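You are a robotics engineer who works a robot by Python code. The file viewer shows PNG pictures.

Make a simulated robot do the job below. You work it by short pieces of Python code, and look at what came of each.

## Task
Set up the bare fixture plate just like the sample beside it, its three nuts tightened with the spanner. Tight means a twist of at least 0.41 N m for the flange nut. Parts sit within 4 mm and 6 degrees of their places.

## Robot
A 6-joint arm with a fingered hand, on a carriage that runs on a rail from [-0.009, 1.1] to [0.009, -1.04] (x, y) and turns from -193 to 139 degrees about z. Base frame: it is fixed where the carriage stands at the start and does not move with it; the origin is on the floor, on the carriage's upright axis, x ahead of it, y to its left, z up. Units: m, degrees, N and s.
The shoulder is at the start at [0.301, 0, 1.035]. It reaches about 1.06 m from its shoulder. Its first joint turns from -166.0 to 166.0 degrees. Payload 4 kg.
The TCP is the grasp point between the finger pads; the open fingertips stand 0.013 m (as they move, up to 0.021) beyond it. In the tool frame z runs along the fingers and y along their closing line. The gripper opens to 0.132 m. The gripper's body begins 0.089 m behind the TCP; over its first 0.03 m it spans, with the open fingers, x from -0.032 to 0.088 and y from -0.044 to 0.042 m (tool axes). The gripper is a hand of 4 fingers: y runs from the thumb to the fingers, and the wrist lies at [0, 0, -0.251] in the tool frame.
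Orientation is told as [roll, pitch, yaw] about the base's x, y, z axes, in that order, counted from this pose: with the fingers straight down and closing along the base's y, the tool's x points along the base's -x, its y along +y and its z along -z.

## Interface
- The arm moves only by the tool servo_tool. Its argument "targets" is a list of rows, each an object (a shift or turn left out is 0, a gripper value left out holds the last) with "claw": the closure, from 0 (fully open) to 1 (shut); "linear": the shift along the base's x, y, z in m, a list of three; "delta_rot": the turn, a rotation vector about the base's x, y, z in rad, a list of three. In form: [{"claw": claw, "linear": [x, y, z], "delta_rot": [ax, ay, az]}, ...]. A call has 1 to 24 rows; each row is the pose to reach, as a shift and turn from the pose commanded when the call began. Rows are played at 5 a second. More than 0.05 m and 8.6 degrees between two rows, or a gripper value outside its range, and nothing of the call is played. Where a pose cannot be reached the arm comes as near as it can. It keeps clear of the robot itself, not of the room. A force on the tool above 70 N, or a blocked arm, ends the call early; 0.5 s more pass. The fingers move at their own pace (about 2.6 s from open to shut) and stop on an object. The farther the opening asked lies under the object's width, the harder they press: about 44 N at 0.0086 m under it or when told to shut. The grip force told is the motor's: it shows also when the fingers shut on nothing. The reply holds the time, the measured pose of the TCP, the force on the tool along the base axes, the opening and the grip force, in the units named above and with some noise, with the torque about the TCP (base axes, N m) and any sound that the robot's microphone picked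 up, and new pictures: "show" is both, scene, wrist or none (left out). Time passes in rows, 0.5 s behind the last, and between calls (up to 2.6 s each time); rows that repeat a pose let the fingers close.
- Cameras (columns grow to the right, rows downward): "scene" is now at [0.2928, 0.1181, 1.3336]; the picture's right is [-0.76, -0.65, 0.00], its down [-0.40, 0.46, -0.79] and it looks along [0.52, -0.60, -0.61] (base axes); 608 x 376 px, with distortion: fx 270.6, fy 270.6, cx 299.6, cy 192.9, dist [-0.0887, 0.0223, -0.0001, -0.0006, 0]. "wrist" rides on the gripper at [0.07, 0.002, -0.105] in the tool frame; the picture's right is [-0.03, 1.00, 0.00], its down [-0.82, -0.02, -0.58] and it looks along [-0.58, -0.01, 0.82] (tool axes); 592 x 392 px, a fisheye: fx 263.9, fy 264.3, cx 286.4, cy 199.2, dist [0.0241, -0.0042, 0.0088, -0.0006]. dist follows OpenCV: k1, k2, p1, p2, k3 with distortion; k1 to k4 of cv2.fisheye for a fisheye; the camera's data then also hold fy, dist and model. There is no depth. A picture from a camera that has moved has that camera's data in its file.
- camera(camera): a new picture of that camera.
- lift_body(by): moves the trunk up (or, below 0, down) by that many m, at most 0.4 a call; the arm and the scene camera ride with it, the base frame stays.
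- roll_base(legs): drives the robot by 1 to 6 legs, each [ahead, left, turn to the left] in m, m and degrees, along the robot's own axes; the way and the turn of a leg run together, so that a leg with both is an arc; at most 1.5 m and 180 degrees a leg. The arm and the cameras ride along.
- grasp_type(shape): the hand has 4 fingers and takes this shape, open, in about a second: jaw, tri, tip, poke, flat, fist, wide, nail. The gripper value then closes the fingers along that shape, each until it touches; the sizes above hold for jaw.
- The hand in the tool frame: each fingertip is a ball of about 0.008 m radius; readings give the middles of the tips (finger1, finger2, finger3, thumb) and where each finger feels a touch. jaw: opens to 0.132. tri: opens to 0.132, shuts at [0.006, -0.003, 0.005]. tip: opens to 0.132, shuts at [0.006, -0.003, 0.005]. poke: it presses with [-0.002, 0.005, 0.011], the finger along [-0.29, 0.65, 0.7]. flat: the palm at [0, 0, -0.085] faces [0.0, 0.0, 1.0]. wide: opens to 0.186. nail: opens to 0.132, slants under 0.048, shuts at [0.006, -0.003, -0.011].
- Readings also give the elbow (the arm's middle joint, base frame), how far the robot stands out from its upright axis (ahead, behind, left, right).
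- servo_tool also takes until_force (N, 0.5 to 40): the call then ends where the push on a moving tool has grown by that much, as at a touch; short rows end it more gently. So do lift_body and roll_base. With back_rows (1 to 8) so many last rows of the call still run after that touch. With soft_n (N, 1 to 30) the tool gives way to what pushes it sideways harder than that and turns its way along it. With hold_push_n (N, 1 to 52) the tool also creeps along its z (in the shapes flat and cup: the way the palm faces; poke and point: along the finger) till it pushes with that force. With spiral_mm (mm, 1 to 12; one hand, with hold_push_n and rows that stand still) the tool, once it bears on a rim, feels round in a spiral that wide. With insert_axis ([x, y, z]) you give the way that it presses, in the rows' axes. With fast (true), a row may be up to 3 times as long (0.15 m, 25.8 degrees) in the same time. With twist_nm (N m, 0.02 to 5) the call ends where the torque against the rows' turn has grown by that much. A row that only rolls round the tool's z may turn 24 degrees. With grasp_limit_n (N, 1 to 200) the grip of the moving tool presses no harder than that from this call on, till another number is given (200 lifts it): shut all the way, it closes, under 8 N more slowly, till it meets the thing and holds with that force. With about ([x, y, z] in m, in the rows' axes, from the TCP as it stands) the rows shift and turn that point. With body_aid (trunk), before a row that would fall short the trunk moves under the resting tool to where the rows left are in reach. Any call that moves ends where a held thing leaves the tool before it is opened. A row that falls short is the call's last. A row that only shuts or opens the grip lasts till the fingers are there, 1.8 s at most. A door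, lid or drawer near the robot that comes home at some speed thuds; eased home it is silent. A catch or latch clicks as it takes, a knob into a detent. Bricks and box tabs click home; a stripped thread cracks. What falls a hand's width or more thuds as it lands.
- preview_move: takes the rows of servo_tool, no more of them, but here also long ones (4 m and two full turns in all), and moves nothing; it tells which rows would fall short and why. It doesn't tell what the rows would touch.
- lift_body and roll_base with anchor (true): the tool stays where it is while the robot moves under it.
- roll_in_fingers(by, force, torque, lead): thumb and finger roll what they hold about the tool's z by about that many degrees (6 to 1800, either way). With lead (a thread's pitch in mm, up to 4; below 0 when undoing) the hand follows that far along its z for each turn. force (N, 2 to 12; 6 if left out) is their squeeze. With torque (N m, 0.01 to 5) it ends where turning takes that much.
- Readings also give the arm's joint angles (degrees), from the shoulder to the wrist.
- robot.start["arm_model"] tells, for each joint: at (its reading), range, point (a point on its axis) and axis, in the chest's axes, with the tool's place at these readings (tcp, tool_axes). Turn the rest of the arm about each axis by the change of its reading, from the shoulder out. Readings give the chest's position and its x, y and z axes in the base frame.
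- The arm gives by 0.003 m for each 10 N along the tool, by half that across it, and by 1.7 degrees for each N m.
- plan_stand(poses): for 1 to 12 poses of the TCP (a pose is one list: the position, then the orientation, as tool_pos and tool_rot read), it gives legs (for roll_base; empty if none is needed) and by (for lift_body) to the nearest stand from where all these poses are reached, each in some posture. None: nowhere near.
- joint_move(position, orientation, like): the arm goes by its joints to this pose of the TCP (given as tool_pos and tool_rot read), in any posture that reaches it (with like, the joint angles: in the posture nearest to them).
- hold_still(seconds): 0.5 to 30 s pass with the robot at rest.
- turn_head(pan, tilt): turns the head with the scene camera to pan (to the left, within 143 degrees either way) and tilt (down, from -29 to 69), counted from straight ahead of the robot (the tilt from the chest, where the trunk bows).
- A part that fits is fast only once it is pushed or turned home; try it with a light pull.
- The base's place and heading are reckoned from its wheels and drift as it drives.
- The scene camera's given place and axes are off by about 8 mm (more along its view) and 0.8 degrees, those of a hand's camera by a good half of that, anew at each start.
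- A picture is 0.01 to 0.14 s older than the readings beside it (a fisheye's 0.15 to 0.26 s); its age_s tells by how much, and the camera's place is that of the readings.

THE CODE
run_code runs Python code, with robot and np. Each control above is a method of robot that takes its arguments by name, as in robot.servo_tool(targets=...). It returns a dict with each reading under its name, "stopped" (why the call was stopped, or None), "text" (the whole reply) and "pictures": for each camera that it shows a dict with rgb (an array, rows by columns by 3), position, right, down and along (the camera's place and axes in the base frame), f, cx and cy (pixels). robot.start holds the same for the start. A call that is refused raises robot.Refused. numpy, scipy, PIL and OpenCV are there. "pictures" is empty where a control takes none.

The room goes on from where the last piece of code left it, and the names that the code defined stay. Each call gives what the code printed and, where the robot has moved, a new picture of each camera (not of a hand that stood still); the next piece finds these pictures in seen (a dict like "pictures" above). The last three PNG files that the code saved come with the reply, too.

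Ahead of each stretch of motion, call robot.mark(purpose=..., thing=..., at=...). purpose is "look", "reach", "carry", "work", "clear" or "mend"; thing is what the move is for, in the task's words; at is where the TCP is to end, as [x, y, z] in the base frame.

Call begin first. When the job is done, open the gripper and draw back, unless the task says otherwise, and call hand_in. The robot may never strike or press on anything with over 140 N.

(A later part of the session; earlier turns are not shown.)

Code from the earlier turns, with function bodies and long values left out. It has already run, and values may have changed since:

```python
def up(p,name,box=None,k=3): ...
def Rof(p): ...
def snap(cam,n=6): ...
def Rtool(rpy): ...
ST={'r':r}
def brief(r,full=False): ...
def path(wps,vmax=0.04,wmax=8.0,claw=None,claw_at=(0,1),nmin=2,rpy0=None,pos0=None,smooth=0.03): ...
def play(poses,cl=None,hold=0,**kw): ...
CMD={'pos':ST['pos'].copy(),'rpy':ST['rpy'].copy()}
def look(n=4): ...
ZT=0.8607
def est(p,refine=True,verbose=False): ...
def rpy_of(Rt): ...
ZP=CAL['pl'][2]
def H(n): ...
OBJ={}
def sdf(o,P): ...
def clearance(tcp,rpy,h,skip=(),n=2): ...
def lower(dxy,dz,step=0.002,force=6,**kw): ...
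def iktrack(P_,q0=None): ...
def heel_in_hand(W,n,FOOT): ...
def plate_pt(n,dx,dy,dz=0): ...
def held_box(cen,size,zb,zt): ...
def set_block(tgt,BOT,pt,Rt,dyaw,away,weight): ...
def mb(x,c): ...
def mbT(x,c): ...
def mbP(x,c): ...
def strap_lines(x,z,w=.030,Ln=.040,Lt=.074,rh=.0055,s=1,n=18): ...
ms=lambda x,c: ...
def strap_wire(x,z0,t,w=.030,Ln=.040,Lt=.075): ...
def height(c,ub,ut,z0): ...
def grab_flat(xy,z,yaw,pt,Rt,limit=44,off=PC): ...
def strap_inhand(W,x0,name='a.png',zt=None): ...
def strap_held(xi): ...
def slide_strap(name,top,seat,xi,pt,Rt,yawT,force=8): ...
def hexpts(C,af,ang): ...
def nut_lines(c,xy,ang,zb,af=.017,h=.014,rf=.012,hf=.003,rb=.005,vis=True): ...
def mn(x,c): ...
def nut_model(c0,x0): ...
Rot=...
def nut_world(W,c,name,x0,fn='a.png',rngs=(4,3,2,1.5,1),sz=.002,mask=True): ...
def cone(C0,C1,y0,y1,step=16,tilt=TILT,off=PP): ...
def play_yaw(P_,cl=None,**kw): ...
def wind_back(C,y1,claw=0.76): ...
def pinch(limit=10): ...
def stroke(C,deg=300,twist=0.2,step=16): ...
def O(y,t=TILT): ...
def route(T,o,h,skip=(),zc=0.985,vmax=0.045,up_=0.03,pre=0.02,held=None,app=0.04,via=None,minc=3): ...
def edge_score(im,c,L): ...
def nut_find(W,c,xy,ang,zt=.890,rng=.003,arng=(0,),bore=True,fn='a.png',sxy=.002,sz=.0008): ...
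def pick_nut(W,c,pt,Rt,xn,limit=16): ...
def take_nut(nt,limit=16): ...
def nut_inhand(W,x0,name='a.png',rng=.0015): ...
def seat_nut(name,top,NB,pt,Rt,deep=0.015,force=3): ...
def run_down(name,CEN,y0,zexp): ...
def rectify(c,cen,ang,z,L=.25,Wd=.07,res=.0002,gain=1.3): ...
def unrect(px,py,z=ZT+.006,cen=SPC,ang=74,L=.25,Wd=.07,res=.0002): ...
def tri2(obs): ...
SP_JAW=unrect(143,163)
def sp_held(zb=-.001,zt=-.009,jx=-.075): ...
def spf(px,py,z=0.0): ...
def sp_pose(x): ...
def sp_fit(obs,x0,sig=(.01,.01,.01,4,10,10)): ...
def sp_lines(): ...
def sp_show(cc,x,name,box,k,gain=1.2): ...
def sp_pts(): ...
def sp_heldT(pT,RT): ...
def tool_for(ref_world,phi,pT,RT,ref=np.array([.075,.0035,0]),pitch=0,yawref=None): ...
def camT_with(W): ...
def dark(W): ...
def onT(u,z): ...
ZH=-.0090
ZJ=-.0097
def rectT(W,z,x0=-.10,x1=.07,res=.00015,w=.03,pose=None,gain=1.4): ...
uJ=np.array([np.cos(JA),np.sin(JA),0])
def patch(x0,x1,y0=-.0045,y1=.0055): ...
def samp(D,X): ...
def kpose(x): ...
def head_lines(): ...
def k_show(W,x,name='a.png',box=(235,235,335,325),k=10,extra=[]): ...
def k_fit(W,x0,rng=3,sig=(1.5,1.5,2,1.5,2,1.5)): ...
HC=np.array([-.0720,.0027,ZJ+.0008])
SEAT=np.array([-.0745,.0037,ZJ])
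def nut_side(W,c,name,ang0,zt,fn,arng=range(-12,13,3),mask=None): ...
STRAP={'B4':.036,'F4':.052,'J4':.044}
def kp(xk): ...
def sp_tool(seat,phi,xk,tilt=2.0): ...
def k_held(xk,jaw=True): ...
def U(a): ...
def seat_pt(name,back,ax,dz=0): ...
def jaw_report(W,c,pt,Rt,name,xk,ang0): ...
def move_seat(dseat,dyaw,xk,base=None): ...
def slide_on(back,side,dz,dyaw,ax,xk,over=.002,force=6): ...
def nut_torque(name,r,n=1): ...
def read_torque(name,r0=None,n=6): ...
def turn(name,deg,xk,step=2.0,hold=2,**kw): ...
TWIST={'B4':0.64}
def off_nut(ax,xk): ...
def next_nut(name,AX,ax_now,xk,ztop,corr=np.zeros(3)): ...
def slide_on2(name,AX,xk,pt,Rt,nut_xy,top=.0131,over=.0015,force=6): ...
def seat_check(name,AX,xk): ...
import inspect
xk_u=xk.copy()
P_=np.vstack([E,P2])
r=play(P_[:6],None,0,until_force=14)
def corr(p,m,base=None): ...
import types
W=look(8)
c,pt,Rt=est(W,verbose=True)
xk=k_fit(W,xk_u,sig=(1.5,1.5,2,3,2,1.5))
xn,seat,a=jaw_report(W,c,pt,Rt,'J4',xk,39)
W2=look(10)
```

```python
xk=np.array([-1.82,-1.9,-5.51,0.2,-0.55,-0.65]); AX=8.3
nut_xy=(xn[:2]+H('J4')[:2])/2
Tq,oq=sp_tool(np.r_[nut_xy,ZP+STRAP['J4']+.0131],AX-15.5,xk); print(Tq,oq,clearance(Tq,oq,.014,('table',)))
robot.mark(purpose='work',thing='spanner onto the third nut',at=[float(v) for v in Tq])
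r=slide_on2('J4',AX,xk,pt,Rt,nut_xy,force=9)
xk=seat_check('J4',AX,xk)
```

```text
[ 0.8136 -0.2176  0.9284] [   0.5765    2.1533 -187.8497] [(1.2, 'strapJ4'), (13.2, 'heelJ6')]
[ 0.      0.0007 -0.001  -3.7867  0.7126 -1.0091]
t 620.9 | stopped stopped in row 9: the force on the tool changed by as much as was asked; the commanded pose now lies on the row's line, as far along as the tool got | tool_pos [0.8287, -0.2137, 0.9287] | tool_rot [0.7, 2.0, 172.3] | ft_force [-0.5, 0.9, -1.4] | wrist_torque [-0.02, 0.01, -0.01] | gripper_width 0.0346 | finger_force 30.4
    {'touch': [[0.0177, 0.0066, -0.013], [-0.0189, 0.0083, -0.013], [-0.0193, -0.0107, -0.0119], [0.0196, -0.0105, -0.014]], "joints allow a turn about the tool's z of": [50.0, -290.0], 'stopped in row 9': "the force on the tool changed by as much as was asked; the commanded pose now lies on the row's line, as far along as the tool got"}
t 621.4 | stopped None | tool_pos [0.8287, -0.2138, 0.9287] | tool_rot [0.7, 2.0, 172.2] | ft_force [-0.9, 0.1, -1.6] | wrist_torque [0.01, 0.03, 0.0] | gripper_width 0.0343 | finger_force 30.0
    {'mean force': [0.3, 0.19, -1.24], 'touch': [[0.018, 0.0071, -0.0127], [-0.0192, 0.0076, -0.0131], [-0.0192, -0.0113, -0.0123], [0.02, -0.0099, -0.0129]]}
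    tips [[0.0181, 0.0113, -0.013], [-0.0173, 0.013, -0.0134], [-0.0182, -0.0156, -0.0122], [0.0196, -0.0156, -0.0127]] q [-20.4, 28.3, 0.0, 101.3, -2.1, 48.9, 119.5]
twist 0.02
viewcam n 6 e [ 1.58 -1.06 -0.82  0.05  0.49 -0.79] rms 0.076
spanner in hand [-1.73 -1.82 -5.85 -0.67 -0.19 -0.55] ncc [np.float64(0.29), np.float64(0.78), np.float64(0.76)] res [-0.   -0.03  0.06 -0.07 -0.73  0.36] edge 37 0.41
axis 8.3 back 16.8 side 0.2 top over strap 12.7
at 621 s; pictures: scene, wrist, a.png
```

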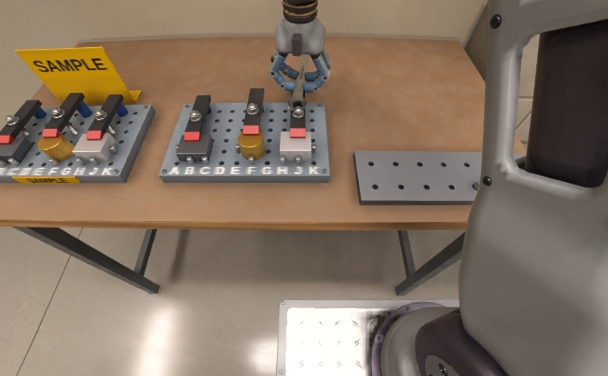

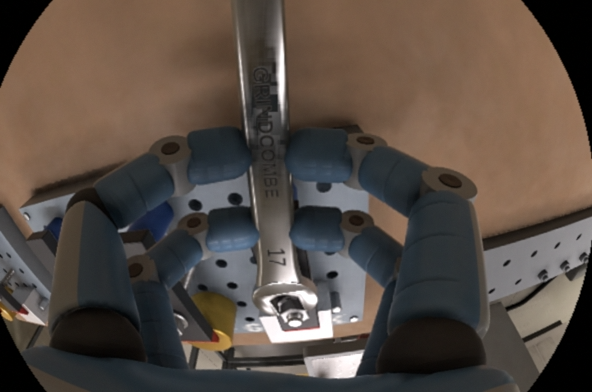

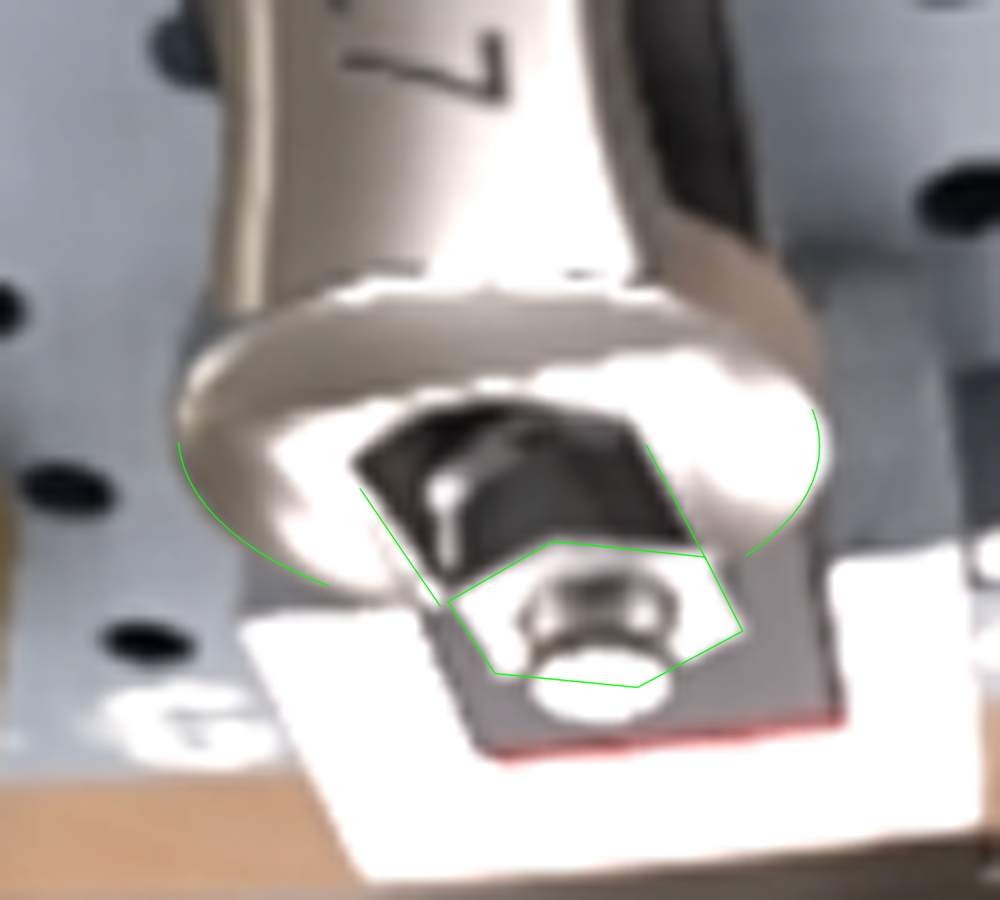

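```python
W=look(12); c,pt,Rt=est(W,verbose=True); xk2=k_fit(W,xk,sig=(1.5,1.5,2,3,2,1.5)); xn,seat,a=jaw_report(W,c,pt,Rt,'J4',xk2,38)
up(W,'c.png',(250,275,325,335),14)
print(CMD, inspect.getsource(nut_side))
```

```text
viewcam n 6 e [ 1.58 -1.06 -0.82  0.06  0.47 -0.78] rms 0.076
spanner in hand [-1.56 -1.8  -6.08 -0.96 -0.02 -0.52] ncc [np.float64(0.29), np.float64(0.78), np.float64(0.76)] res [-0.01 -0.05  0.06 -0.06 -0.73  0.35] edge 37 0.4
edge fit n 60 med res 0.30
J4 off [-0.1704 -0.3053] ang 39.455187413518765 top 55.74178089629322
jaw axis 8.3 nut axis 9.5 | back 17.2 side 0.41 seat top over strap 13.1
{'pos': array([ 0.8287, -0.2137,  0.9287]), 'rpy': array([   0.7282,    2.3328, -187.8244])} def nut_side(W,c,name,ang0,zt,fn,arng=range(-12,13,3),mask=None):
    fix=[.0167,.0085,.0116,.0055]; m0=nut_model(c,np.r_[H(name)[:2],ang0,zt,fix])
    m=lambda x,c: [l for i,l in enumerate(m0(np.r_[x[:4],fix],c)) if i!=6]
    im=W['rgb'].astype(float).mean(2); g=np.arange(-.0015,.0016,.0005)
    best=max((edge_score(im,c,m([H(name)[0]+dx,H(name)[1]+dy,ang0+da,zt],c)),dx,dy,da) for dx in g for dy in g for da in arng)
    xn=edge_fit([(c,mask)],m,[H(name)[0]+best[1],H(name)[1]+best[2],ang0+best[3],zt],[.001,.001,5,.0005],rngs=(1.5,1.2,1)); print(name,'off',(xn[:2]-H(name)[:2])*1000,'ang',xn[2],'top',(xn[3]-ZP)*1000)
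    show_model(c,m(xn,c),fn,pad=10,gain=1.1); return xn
at 621 s; pictures: b.png, a.png, c.png
```

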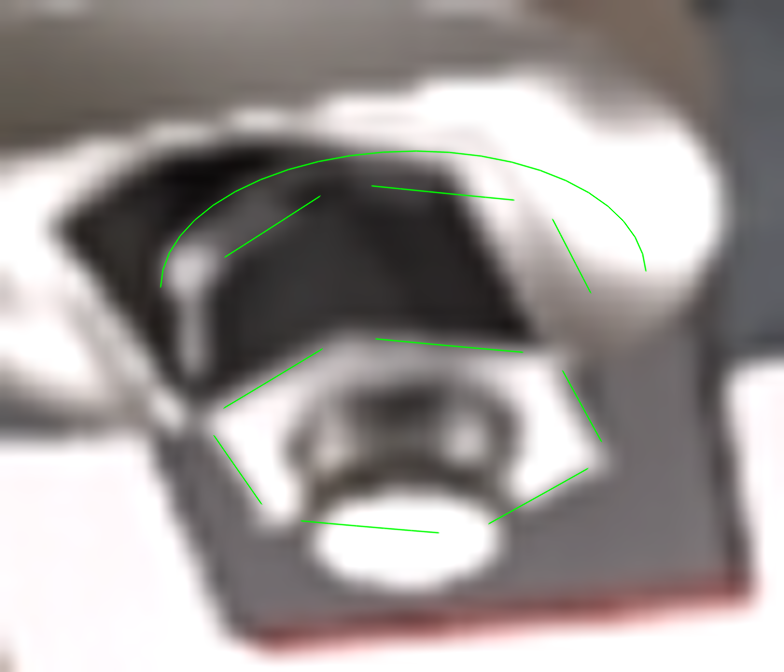

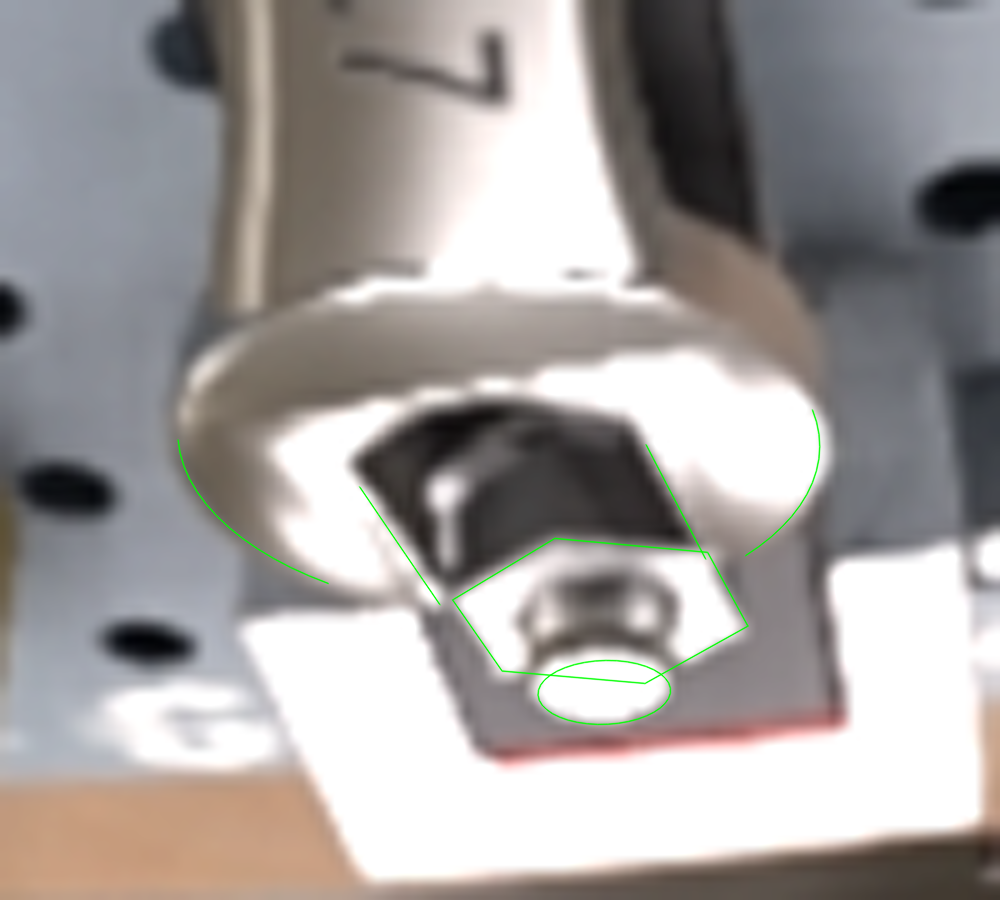

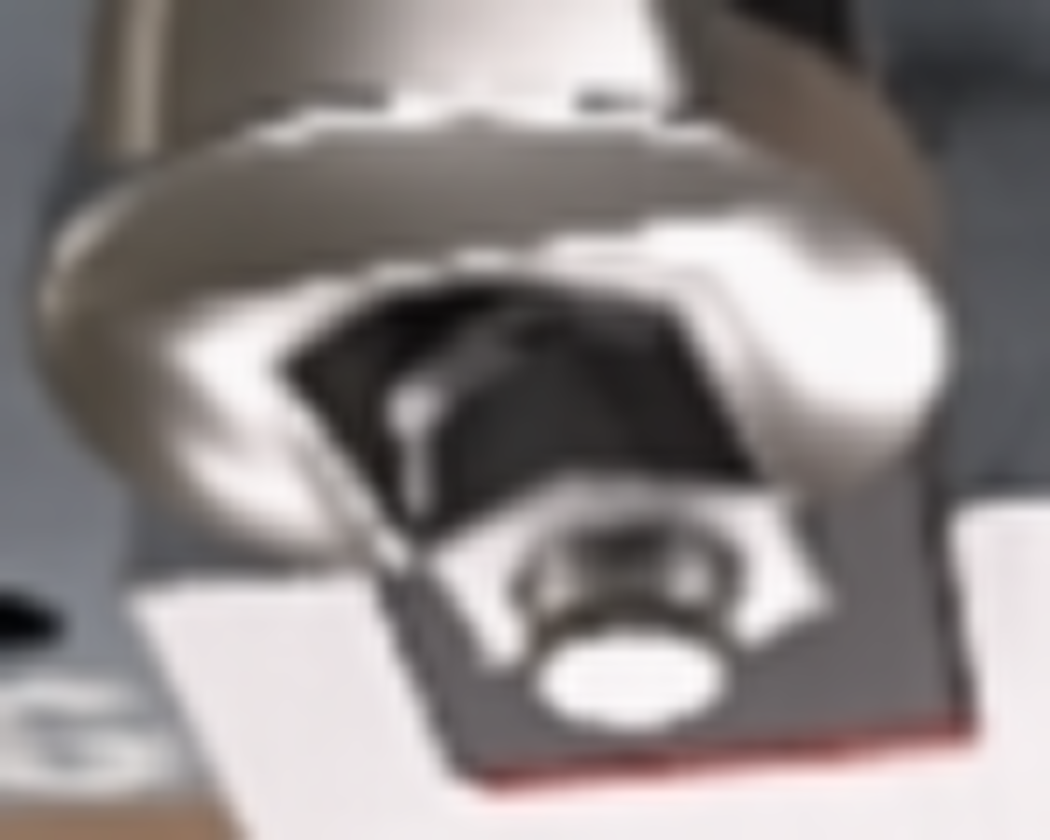

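```python
xk=np.array([-1.7,-1.8,-5.9,-0.5,-0.15,-0.52]); AX=8.9
p_,R_=kpose(xk); sd=(pt+Rt@(p_+R_@SEAT)-np.r_[xn[:2],0])@U(AX+90); print('side now',sd*1000)
nut_xy=xn[:2]+U(AX+90)[:2]*(sd-0.0008)
robot.mark(purpose='work',thing='spanner onto the third nut',at=[0.8135,-0.2168,0.9285])
r=slide_on2('J4',AX,xk,pt,Rt,nut_xy,force=9)
xk=seat_check('J4',AX,xk)
```

```text
side now 0.2666802114906716
[ 0.0001  0.0003 -0.0002 -0.8087 -0.4193  0.6083]
t 623.5 | stopped stopped in row 8: the force on the tool changed by as much as was asked; the commanded pose now lies on the row's line, as far along as the tool got | tool_pos [0.8191, -0.2156, 0.928] | tool_rot [-0.2, 1.8, 172.5] | ft_force [-0.4, 1.0, -1.0] | wrist_torque [-0.04, -0.05, -0.14] | gripper_width 0.0345 | finger_force 30.1
    {'touch': [[0.0176, 0.0068, -0.0131], [-0.0189, 0.0078, -0.0128], [-0.0191, -0.0102, -0.0114], [0.0207, -0.0103, -0.0127]], "joints allow a turn about the tool's z of": [50.0, -290.0], 'stopped in row 8': "the force on the tool changed by as much as was asked; the commanded pose now lies on the row's line, as far along as the tool got"}
t 624.0 | stopped None | tool_pos [0.8191, -0.2154, 0.9285] | tool_rot [-0.2, 1.9, 172.5] | ft_force [-0.4, 1.4, -0.7] | wrist_torque [0.0, -0.03, -0.1] | gripper_width 0.0345 | finger_force 29.6
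    {'mean force': [-0.65, 1.04, -1.71], 'touch': [[0.0187, 0.0071, -0.0129], [-0.0191, 0.0081, -0.013], [-0.0189, -0.0111, -0.0114], [0.0205, -0.0103, -0.0133]]}
    tips [[0.0181, 0.0113, -0.013], [-0.0173, 0.013, -0.0134], [-0.0182, -0.0156, -0.0122], [0.0196, -0.0156, -0.0127]] q [-20.2, 27.1, 0.0, 103.5, -0.8, 47.6, 118.1]
twist -0.02
viewcam n 3 e [ 1.41  0.04 -0.07 -0.35  1.2   0.17] rms 0.021
spanner in hand [-2.23 -1.86 -5.14  0.7  -0.64 -0.03] ncc [np.float64(0.57), np.float64(0.8), np.float64(0.76)] res [ 0.01  0.02  0.06 -0.07 -0.88  0.39] edge 36 0.37
axis 8.1 back 6.1 side 0.2 top over strap 12.5
at 624 s; pictures: scene, wrist, a.png
```

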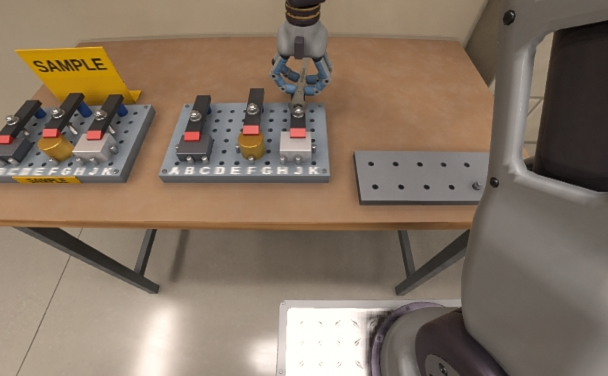

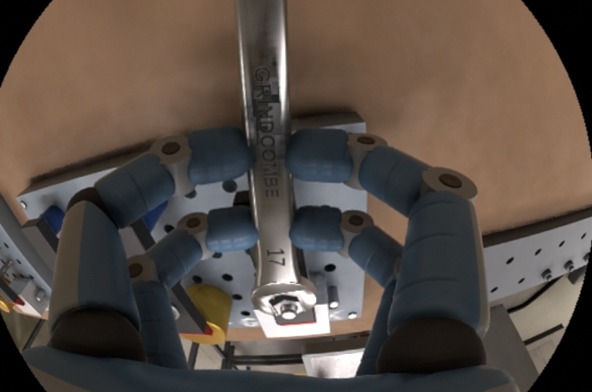

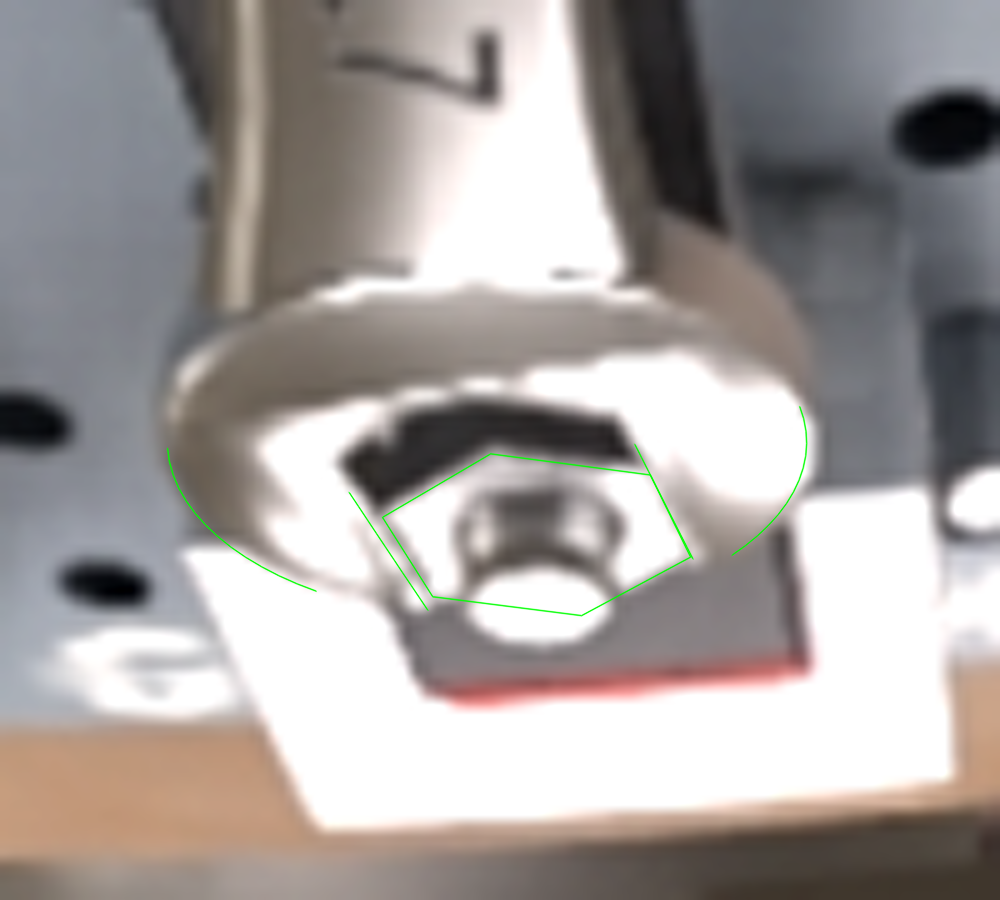

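```python
W=look(14); c,pt,Rt=est(W,verbose=True)
up(W,'c.png',(250,275,325,335),14)
im=W['rgb'].astype(float); g=((im/255)**2.5*255).astype(np.uint8); W_=dict(W); W_['rgb']=g; up(W_,'d.png',(258,285,312,325),20)
print(CMD); print(SEAT,uJ,HC,ZJ,ZH)
S=snap('scene',8); up(S,'e.png',(265,65,335,135),12)
```

```text
viewcam n 3 e [ 1.41  0.04 -0.08 -0.34  1.21  0.12] rms 0.019
{'pos': array([ 0.8191, -0.2156,  0.928 ]), 'rpy': array([  -0.0805,    1.9135, -187.216 ])}
[-0.0745  0.0037 -0.0097] [ 0.9636 -0.2672  0.    ] [-0.072   0.0027 -0.0089] -0.0097 -0.009
at 624 s; pictures: c.png, d.png, e.png
```

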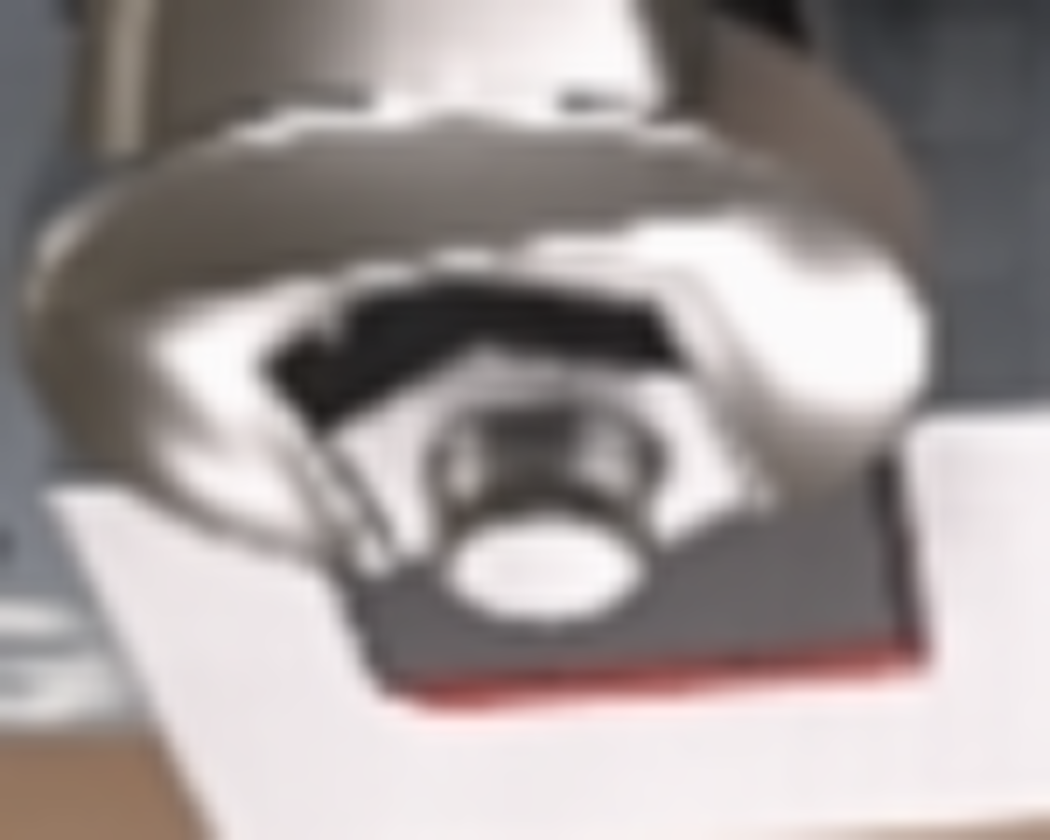

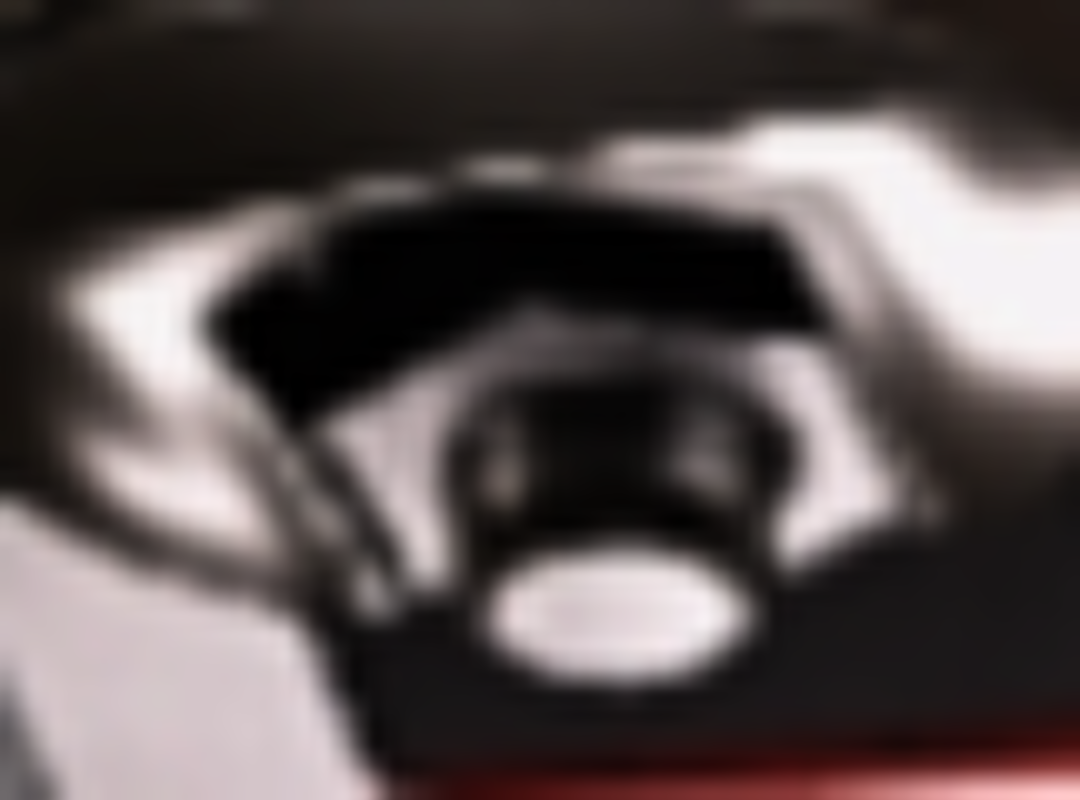

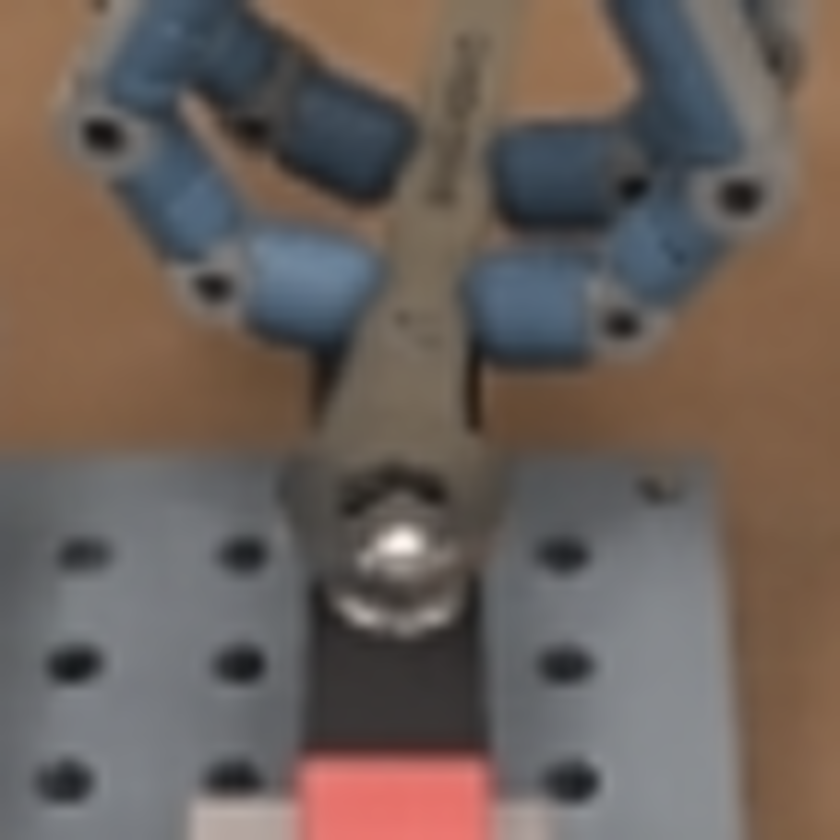

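```python
AX=8.6
xk=np.array([-1.9,-1.85,-5.6,0.,-0.4,-0.3])
P_=np.array([move_seat(U(AX+90)*.0007+U(AX)*b+[0,0,.0004],0,xk) for b in(.0005,-.0015,-.0035,-.0055,-.0075,-.0078,-.0078)])
robot.mark(purpose='work',thing='spanner onto the third nut',at=[float(v) for v in P_[-1][:3]])
r=play(P_,None,0,until_force=9); brief(r)
if r['stopped']: CMD['rpy']=P_[-1][3:].copy()
xk=seat_check('J4',AX,xk)
```

```text
t 625.9 | stopped None | tool_pos [0.8125, -0.2163, 0.9288] | tool_rot [-0.2, 1.9, 172.5] | ft_force [2.5, 0.6, -2.6] | wrist_torque [-0.03, 0.07, -0.07] | gripper_width 0.0346 | finger_force 30.2
    {'touch': [[0.0181, 0.0071, -0.0128], [-0.0187, 0.0074, -0.0126], [-0.019, -0.011, -0.0121], [0.0201, -0.0093, -0.0123]], "joints allow a turn about the tool's z of": [50.0, -290.0]}
t 626.4 | stopped None | tool_pos [0.8125, -0.2163, 0.9287] | tool_rot [-0.2, 1.9, 172.5] | ft_force [3.2, 0.8, -1.3] | wrist_torque [-0.04, 0.01, -0.09] | gripper_width 0.0346 | finger_force 29.7
    {'mean force': [2.45, 1.04, -1.63], 'touch': [[0.0175, 0.0074, -0.0135], [-0.019, 0.0077, -0.0131], [-0.0193, -0.0115, -0.0109], [0.0202, -0.0099, -0.0138]]}
    tips [[0.0181, 0.0113, -0.013], [-0.0173, 0.013, -0.0134], [-0.0182, -0.0156, -0.0122], [0.0196, -0.0156, -0.0127]] q [-20.3, 26.3, 0.0, 104.8, -0.8, 47.1, 118.3]
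twist 0.01
viewcam n 5 e [ 0.07 -0.78  1.32  0.72  1.42 -0.23] rms 0.061
spanner in hand [-2.75 -1.88 -4.2   0.37 -1.23 -0.22] ncc [np.float64(0.49), np.float64(0.79), np.float64(0.79)] res [ 0.02  0.11  0.05 -0.05 -0.75  0.12] edge 34 0.18
axis 8.3 back -1.3 side 0.3 top over strap 12.9
at 626 s; pictures: scene, wrist, a.png
```

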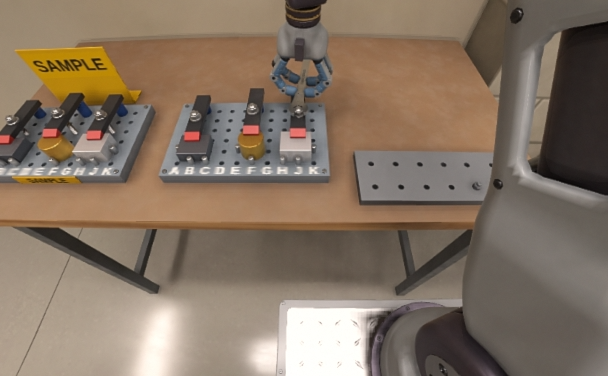

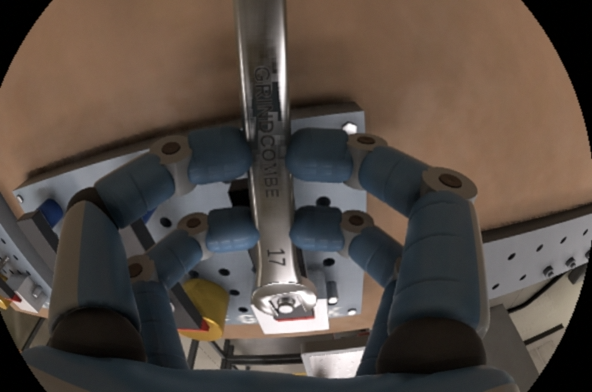

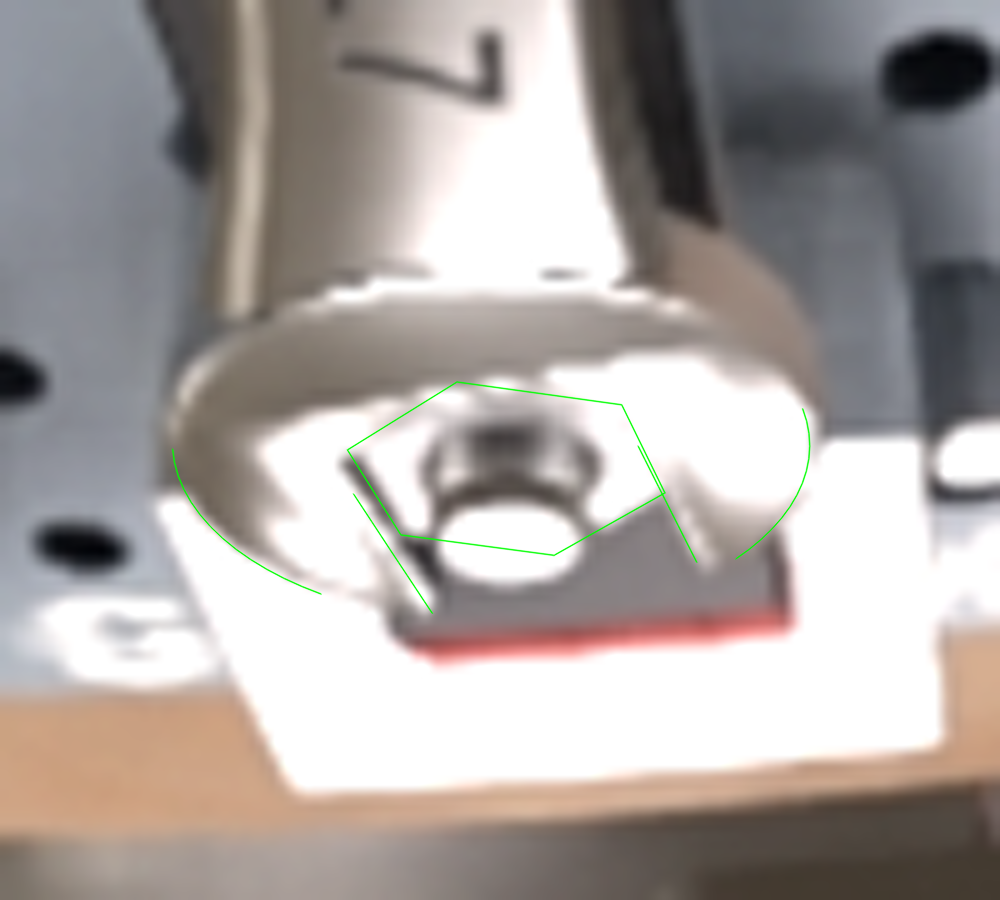

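```python
xk=np.array([-2.0,-1.86,-5.3,0.2,-0.6,-0.25])
robot.mark(purpose='work',thing='tighten the third nut with the spanner',at=[float(v) for v in move_seat(0,-24,xk)[:3]])
r=turn('J4',24,xk,step=2,hold=3,twist_nm=0.6); print(r['text'][-700:])
```

```text
t 629.9 | stopped None | tool_pos [0.8033, -0.2451, 0.9289] | tool_rot [-0.2, 1.7, 148.9] | ft_force [3.7, 6.2, -2.8] | wrist_torque [-0.06, 0.06, 0.15] | gripper_width 0.0346 | finger_force 30.0
    {'mean force': [4.17, 5.89, -1.74], 'touch': [[0.0173, 0.007, -0.0128], [-0.0196, 0.008, -0.0129], [-0.018, -0.0111, -0.0122], [0.0209, -0.011, -0.0145]], "joints allow a turn about the tool's z of": [30.0, -310.0]}
twist on nut 0.69 
ger_force: 30.0
shape: nail
fingertips: [[0.0175, 0.0106, -0.0134], [-0.0173, 0.013, -0.0134], [-0.0182, -0.0156, -0.0122], [0.0194, -0.0158, -0.0142]]
touch: [[0.0173, 0.007, -0.0128], [-0.0196, 0.008, -0.0129], [-0.018, -0.0111, -0.0122], [0.0209, -0.011, -0.0145]]
joint angles: [-18.0, 24.6, 0.0, 107.7, -1.7, 46.5, 140.2]
elbow: [0.5051, -0.3346, 1.4051]
joints allow a turn about the tool's z of: [30.0, -310.0]
trunk travel left (down, up): [-0.35, 0.278]
robot x, y, heading: [0.0027, -0.4004, -0.0]
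stands out: [0.882, 0.3, 1.732, 0.87]
chest position: [0.3033, -0.3999, 1.0347]
chest axes: [[1.0, -0.0014, -0.0002], [0.0014, 1.0, -0.0002], [0.0002, 0.0002, 1.0]]
head pan, tilt: [0.0, 57.9]
at 630 s; pictures: scene, wrist
```

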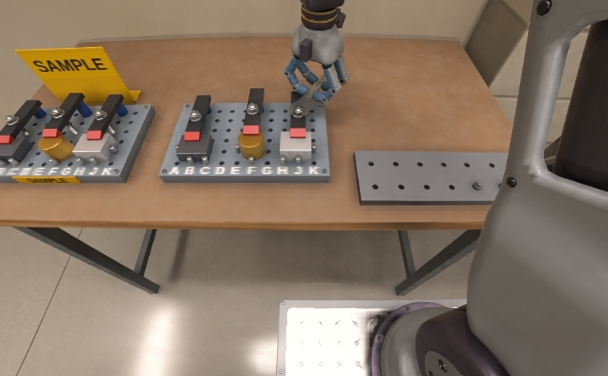

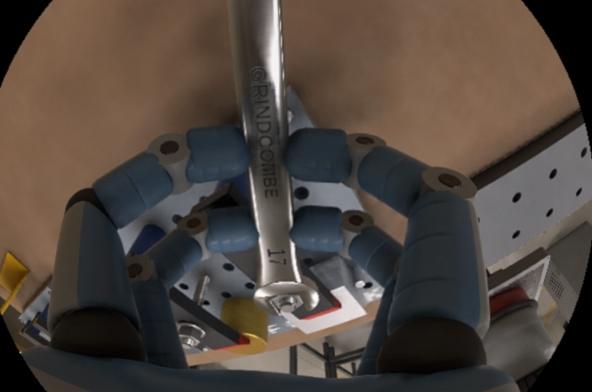

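```python
TWIST['J4']=0.69
W=look(8); c,pt,Rt=est(W,verbose=True); xl=k_fit(W,xk,sig=(1.5,1.5,2,3,2,1.5))
p_,R_=kpose(xl); ax=Rt@R_@uJ; a_now=np.degrees(np.arctan2(ax[1],ax[0])); print('jaw axis',a_now, CMD)
xk_u=np.array([-2.0,-1.86,-5.4,0.3,-0.5,-0.3]); p_,R_=kpose(xk_u); off=p_+R_@SEAT
axn=a_now+1.0
E=[move_seat(0,1.5,xk_u),move_seat(U(axn)*.001,2.8,xk_u),move_seat(U(axn)*.004+[0,0,.0003],3,xk_u),move_seat(U(axn)*.009+[0,0,.0008],3,xk_u),move_seat(U(axn)*.016+[0,0,.0015],3,xk_u),move_seat(U(axn)*.024+[0,0,.003],3,xk_u)]
seat_home=np.array([SP_JAW[0]+.005,SP_JAW[1],ZT+.007+.0065])
Th,oh=sp_tool(seat_home,74.6,xk_u,tilt=0.0); print('home',Th,oh)
Th[2]=0.8575+.004
o0=E[-1][3:]; p0=E[-1][:3]
w=[(p0+U(axn)*.025+[0,0,.022],o0+(oh-o0)*.08),(np.array([0.885,-0.13,0.962]),o0+(oh-o0)*.6),(np.r_[Th[:2]+[0,-.01],0.925],o0+(oh-o0)*.97),(Th+[0,0,.02],oh),(Th,oh)]
P2,_=path(w,vmax=0.035,wmax=8,smooth=0.025,pos0=p0,rpy0=o0); P_=np.vstack([E,P2])
for i,q_ in enumerate(P_):
    Q=q_[:3]+k_held(xk_u)[:,:3]@Rtool(q_[3:]).T
    ch=sorted((round(float((sdf(o,Q)).min())*1000,1),k) for k,o in OBJ.items())[:2]
    print(i,np.round(q_,3),clearance(q_[:3],q_[3:],.014,()),ch)
print(iktrack(P_[::4])); print(clearance(Th-[0,0,.004],oh,.02,('table',)))
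```

```text
viewcam: only 1
spanner in hand [-1.96 -1.86 -5.47  0.93 -0.67 -1.33] ncc [np.float64(0.63), np.float64(0.87), np.float64(0.75)] res [-0.06  0.    0.3  -0.1  -0.02  0.6 ] edge 38 0.26
jaw axis -14.258773424149904 {'pos': array([ 0.8016, -0.2466,  0.9284]), 'rpy': array([  -0.0805,    1.9135, -211.216 ])}
home [ 0.8999 -0.0378  0.8586] [   0.6997    0.1018 -105.6994]
0 [   0.803   -0.245    0.928   -0.081    1.913 -209.716] [(1.4, 'strapJ4'), (13.6, 'heelJ6')] [(5.8, 'strapJ4'), (6.2, 'nutJ4')]
1 [   0.804   -0.244    0.928   -0.081    1.913 -208.416] [(1.4, 'strapJ4'), (13.5, 'heelJ6')] [(5.4, 'nutJ4'), (5.8, 'strapJ4')]
2 [   0.807   -0.244    0.929   -0.081    1.913 -208.216] [(1.7, 'strapJ4'), (13.8, 'heelJ6')] [(3.1, 'nutJ4'), (6.1, 'strapJ4')]
3 [   0.812   -0.245    0.929   -0.081    1.913 -208.216] [(2.2, 'strapJ4'), (14.6, 'heelJ6')] [(-0.1, 'nutJ4'), (6.6, 'strapJ4')]
4 [   0.819   -0.247    0.93    -0.081    1.913 -208.216] [(3.1, 'strapJ4'), (16.5, 'heelJ6')] [(-1.6, 'nutJ4'), (5.3, 'studJ4')]
5 [   0.827   -0.249    0.931   -0.081    1.913 -208.216] [(6.3, 'strapJ4'), (20.8, 'heelJ6')] [(1.7, 'nutJ4'), (8.6, 'studJ4')]
6 [   0.834   -0.25     0.937   -0.063    1.874 -205.96 ] [(14.7, 'strapJ4'), (29.0, 'heelJ6')] [(5.6, 'nutJ4'), (11.7, 'studJ4')]
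7 [   0.846   -0.251    0.948   -0.026    1.787 -201.072] [(29.8, 'strapJ4'), (43.7, 'heelJ6')] [(19.3, 'nutJ4'), (21.8, 'studJ4')]
8 [   0.855   -0.239    0.954    0.031    1.654 -193.553] [(37.6, 'strapJ4'), (49.4, 'heelJ6')] [(26.7, 'nutJ4'), (28.4, 'studJ4')]
9 [   0.86    -0.222    0.956    0.088    1.521 -186.033] [(39.9, 'strapJ4'), (51.6, 'heelJ6')] [(29.7, 'nutJ4'), (31.5, 'studJ4')]
10 [   0.865   -0.204    0.957    0.146    1.389 -178.513] [(43.9, 'strapJ4'), (54.6, 'strapF4')] [(33.9, 'nutJ4'), (35.1, 'strapJ4')]
11 [   0.87    -0.187    0.958    0.203    1.256 -170.994] [(48.7, 'strapF4'), (49.7, 'strapJ4')] [(36.6, 'strapJ4'), (39.7, 'nutJ4')]
12 [   0.874   -0.169    0.959    0.26     1.123 -163.474] [(46.5, 'strapF4'), (56.5, 'strapJ4')] [(38.0, 'strapJ4'), (47.3, 'nutJ4')]
13 [   0.879   -0.152    0.96     0.317    0.99  -155.955] [(47.8, 'strapF4'), (58.9, 'heelF6')] [(39.4, 'strapJ4'), (43.6, 'strapF4')]
14 [   0.883   -0.134    0.96     0.374    0.857 -148.435] [(48.3, 'strapF4'), (58.8, 'heelF6')] [(38.5, 'strapF4'), (39.5, 'strapJ4')]
15 [   0.887   -0.118    0.956    0.432    0.724 -140.915] [(46.7, 'strapF4'), (58.2, 'heelF6')] [(32.6, 'strapF4'), (41.3, 'strapJ4')]
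16 [   0.89    -0.101    0.949    0.489    0.591 -133.396] [(45.1, 'strapF4'), (57.6, 'heelF6')] [(27.5, 'strapF4'), (42.1, 'heelF6')]
17 [   0.893   -0.085    0.942    0.546    0.458 -125.876] [(46.7, 'strapF4'), (59.2, 'heelF6')] [(26.9, 'strapF4'), (39.0, 'heelF6')]
18 [   0.896   -0.069    0.934    0.603    0.326 -118.356] [(51.9, 'strapF4'), (63.7, 'heelF6')] [(33.3, 'strapF4'), (40.8, 'heelF6')]
19 [   0.899   -0.052    0.922    0.661    0.193 -110.837] [(55.5, 'strapB4'), (56.7, 'plate')] [(44.7, 'strapF4'), (47.1, 'heelF6')]
20 [   0.9     -0.04     0.893    0.693    0.116 -106.52 ] [(33.6, 'table'), (35.4, 'plate')] [(38.3, 'table'), (38.5, 'plate')]
21 [   0.9     -0.038    0.871    0.7      0.102 -105.699] [(12.5, 'table'), (23.7, 'plate')] [(17.1, 'table'), (35.7, 'plate')]
22 [   0.9     -0.038    0.862    0.7      0.102 -105.699] [(2.6, 'table'), (18.2, 'plate')] [(7.3, 'table'), (35.6, 'plate')]
[[-18.  25. 108.  -2.  46. 139.]
 [-17.  26. 105.  -2.  48. 137.]
 [-17.  29.  96.  -1.  54. 121.]
 [-22.  33.  87.  -0.  58.  96.]
 [-27.  40.  77.  -0.  62.  71.]
 [-31.  48.  70.  -0.  61.  48.]]
[(12.0, 'plate'), (29.3, 'strapB4')]
at 630 s; pictures: none, as the robot has not moved
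```

```python
robot.mark(purpose='carry',thing='spanner back to its place on the table',at=[float(v) for v in Th-[0,0,.004]])
r=play(P_[:6],None,0,until_force=14); brief(r)
if not r['stopped']:
    r=play(P_[6:],None,0); brief(r)
    r=lower([0,0],-.006,step=.0015,force=3); brief(r,1)
    W=look(6); xk=k_fit(W,xk_u,sig=(1.5,1.5,2,3,2,1.5))
```

```text
t 631.9 | stopped None | tool_pos [0.8268, -0.2484, 0.932] | tool_rot [-0.1, 1.7, 151.6] | ft_force [-0.5, 0.8, -1.4] | wrist_torque [0.01, -0.03, -0.03] | gripper_width 0.0345 | finger_force 30.1
    {'touch': [[0.0179, 0.0073, -0.0134], [-0.0193, 0.008, -0.0125], [-0.0188, -0.0114, -0.0129], [0.0201, -0.0096, -0.0137]], "joints allow a turn about the tool's z of": [30.0, -300.0]}
t 635.8 | stopped None | tool_pos [0.9007, -0.0389, 0.8626] | tool_rot [0.5, -0.1, -106.0] | ft_force [0.3, 0.6, -1.7] | wrist_torque [-0.05, -0.01, 0.03] | gripper_width 0.0345 | finger_force 29.9
    {'touch': [[0.0184, 0.0068, -0.013], [-0.0189, 0.0092, -0.0129], [-0.0192, -0.011, -0.0137], [0.0198, -0.01, -0.0143]], "joints allow a turn about the tool's z of": [120.0, -220.0]}
t 637.0 | stopped None | tool_pos [0.901, -0.0385, 0.8552] | tool_rot [0.5, -0.1, -106.1] | ft_force [-0.1, 0.1, -2.1] | wrist_torque [-0.01, 0.03, -0.01] | gripper_width 0.0345 | finger_force 29.9
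    {'touch': [[0.0177, 0.0071, -0.0125], [-0.0189, 0.0086, -0.0132], [-0.0192, -0.0107, -0.0134], [0.0198, -0.0097, -0.0143]], "joints allow a turn about the tool's z of": [120.0, -220.0]}
    tips [[0.019, 0.0127, -0.0131], [-0.0173, 0.013, -0.0134], [-0.0174, -0.0152, -0.0125], [0.0194, -0.0158, -0.0142]] q [-31.6, 51.2, 0.0, 70.1, -0.5, 58.4, 47.8]
spanner in hand [-1.99 -1.63 -5.59 -0.62 -0.45 -0.66] ncc [np.float64(0.88), np.float64(0.97), np.float64(0.96)] res [ 0.04  0.01 -0.03 -0.06 -0.16  0.17] edge 34 0.43
at 637 s; pictures: scene, wrist
```

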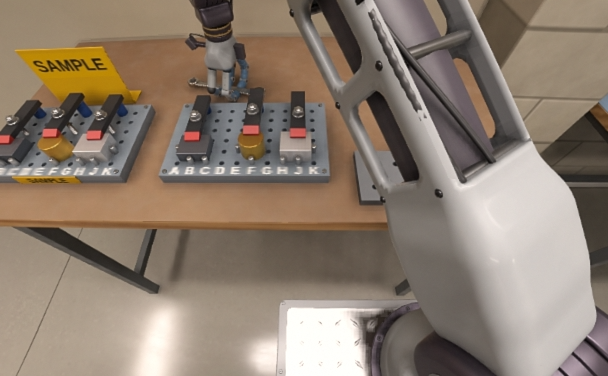

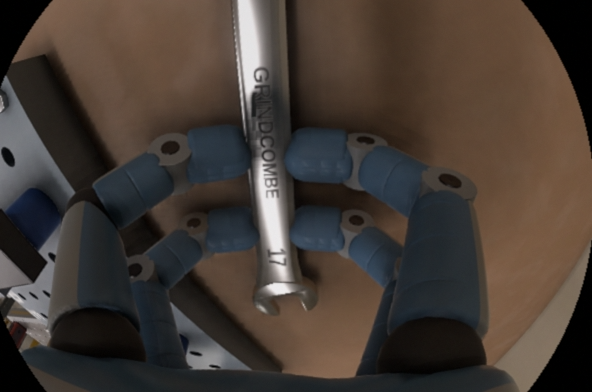

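```python
r=lower([0,0],-.004,step=.001,force=2.5); brief(r,1)
```

```text
t 638.4 | stopped stopped in row 4: the force on the tool changed by as much as was asked; the commanded pose now lies on the row's line, as far along as the tool got | tool_pos [0.9, -0.0389, 0.8556] | tool_rot [0.5, -0.1, -106.1] | ft_force [0.7, 0.5, 0.3] | wrist_torque [0.0, 0.0, -0.02] | gripper_width 0.0082 | finger_force 30.0
    {'touch': [[0.0183, 0.0069, -0.0131], [-0.0187, 0.0091, -0.013], [-0.0196, -0.0114, -0.0134], [0.0198, -0.0099, -0.0139]], "joints allow a turn about the tool's z of": [120.0, -220.0], 'stopped in row 4': "the force on the tool changed by as much as was asked; the commanded pose now lies on the row's line, as far along as the tool got"}
    tips [[0.019, 0.0127, -0.0131], [-0.0173, 0.013, -0.0134], [-0.0174, -0.0152, -0.0125], [0.0194, -0.0158, -0.0142]] q [-31.6, 51.3, 0.0, 70.1, -0.5, 58.3, 47.8]
at 638 s; pictures: scene, wrist
```

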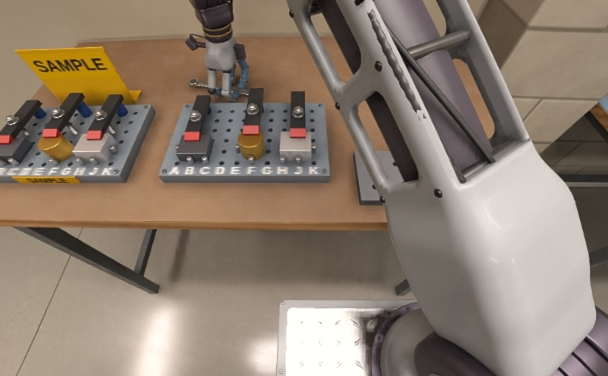

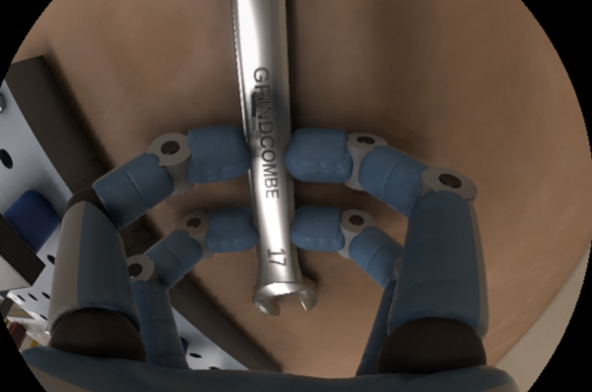

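```python
robot.mark(purpose='clear',thing='spanner',at=[0.88,-0.045,1.03])
b=np.r_[CMD['pos'],CMD['rpy']]
r=play(np.array([b+[0,0,.0008,0,0,0],b+[0,0,.002,0,0,0],b+[0,0,.0025,0,0,0],b+[0,0,.0025,0,0,0]]),[0.79]*4); brief(r,1)
if r.get('touch') is None and r['finger_force']<2:
    p0=CMD['pos'].copy()
    P_,cl=path([(p0+[0,0,.05],None),(np.array([0.88,-0.045,1.03]),None)],vmax=0.04)
    cl=[0.0 if q_[2]>0.94 else None for q_ in P_]
    print(np.round(P_[:,2],3),cl)
    r=play(P_,cl,6); brief(r,1)
```

```text
t 640.5 | stopped None | tool_pos [0.9, -0.0377, 0.8579] | tool_rot [0.5, -0.1, -106.1] | ft_force [1.1, -0.3, 0.3] | wrist_torque [-0.01, 0.0, -0.02] | gripper_width 0.0287 | finger_force 0.1
    {"joints allow a turn about the tool's z of": [120.0, -220.0]}
    tips [[0.0179, 0.0198, -0.0118], [-0.0178, 0.0198, -0.0119], [-0.0176, -0.0236, -0.0117], [0.0184, -0.0207, -0.0108]] q [-31.6, 51.2, 0.0, 70.1, -0.5, 58.5, 47.8]
[0.869 0.892 0.927 0.962 0.997 1.02  1.03 ] [None, None, None, 0.0, 0.0, 0.0, 0.0]
t 643.2 | stopped None | tool_pos [0.8801, -0.0459, 1.0296] | tool_rot [0.5, -0.1, -106.1] | ft_force [0.2, 0.3, -0.5] | wrist_torque [-0.03, 0.01, -0.03] | gripper_width 0.1317 | finger_force 0.2
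    {'mean force': [-0.37, 0.01, 0.01], "joints allow a turn about the tool's z of": [120.0, -220.0]}
    tips [[0.0177, 0.074, 0.0047], [-0.018, 0.0739, 0.0049], [-0.0189, -0.0745, 0.005], [0.018, -0.0743, 0.0048]] q [-32.0, 39.9, 0.0, 64.3, -0.4, 75.5, 48.1]
at 643 s; pictures: scene, wrist
```

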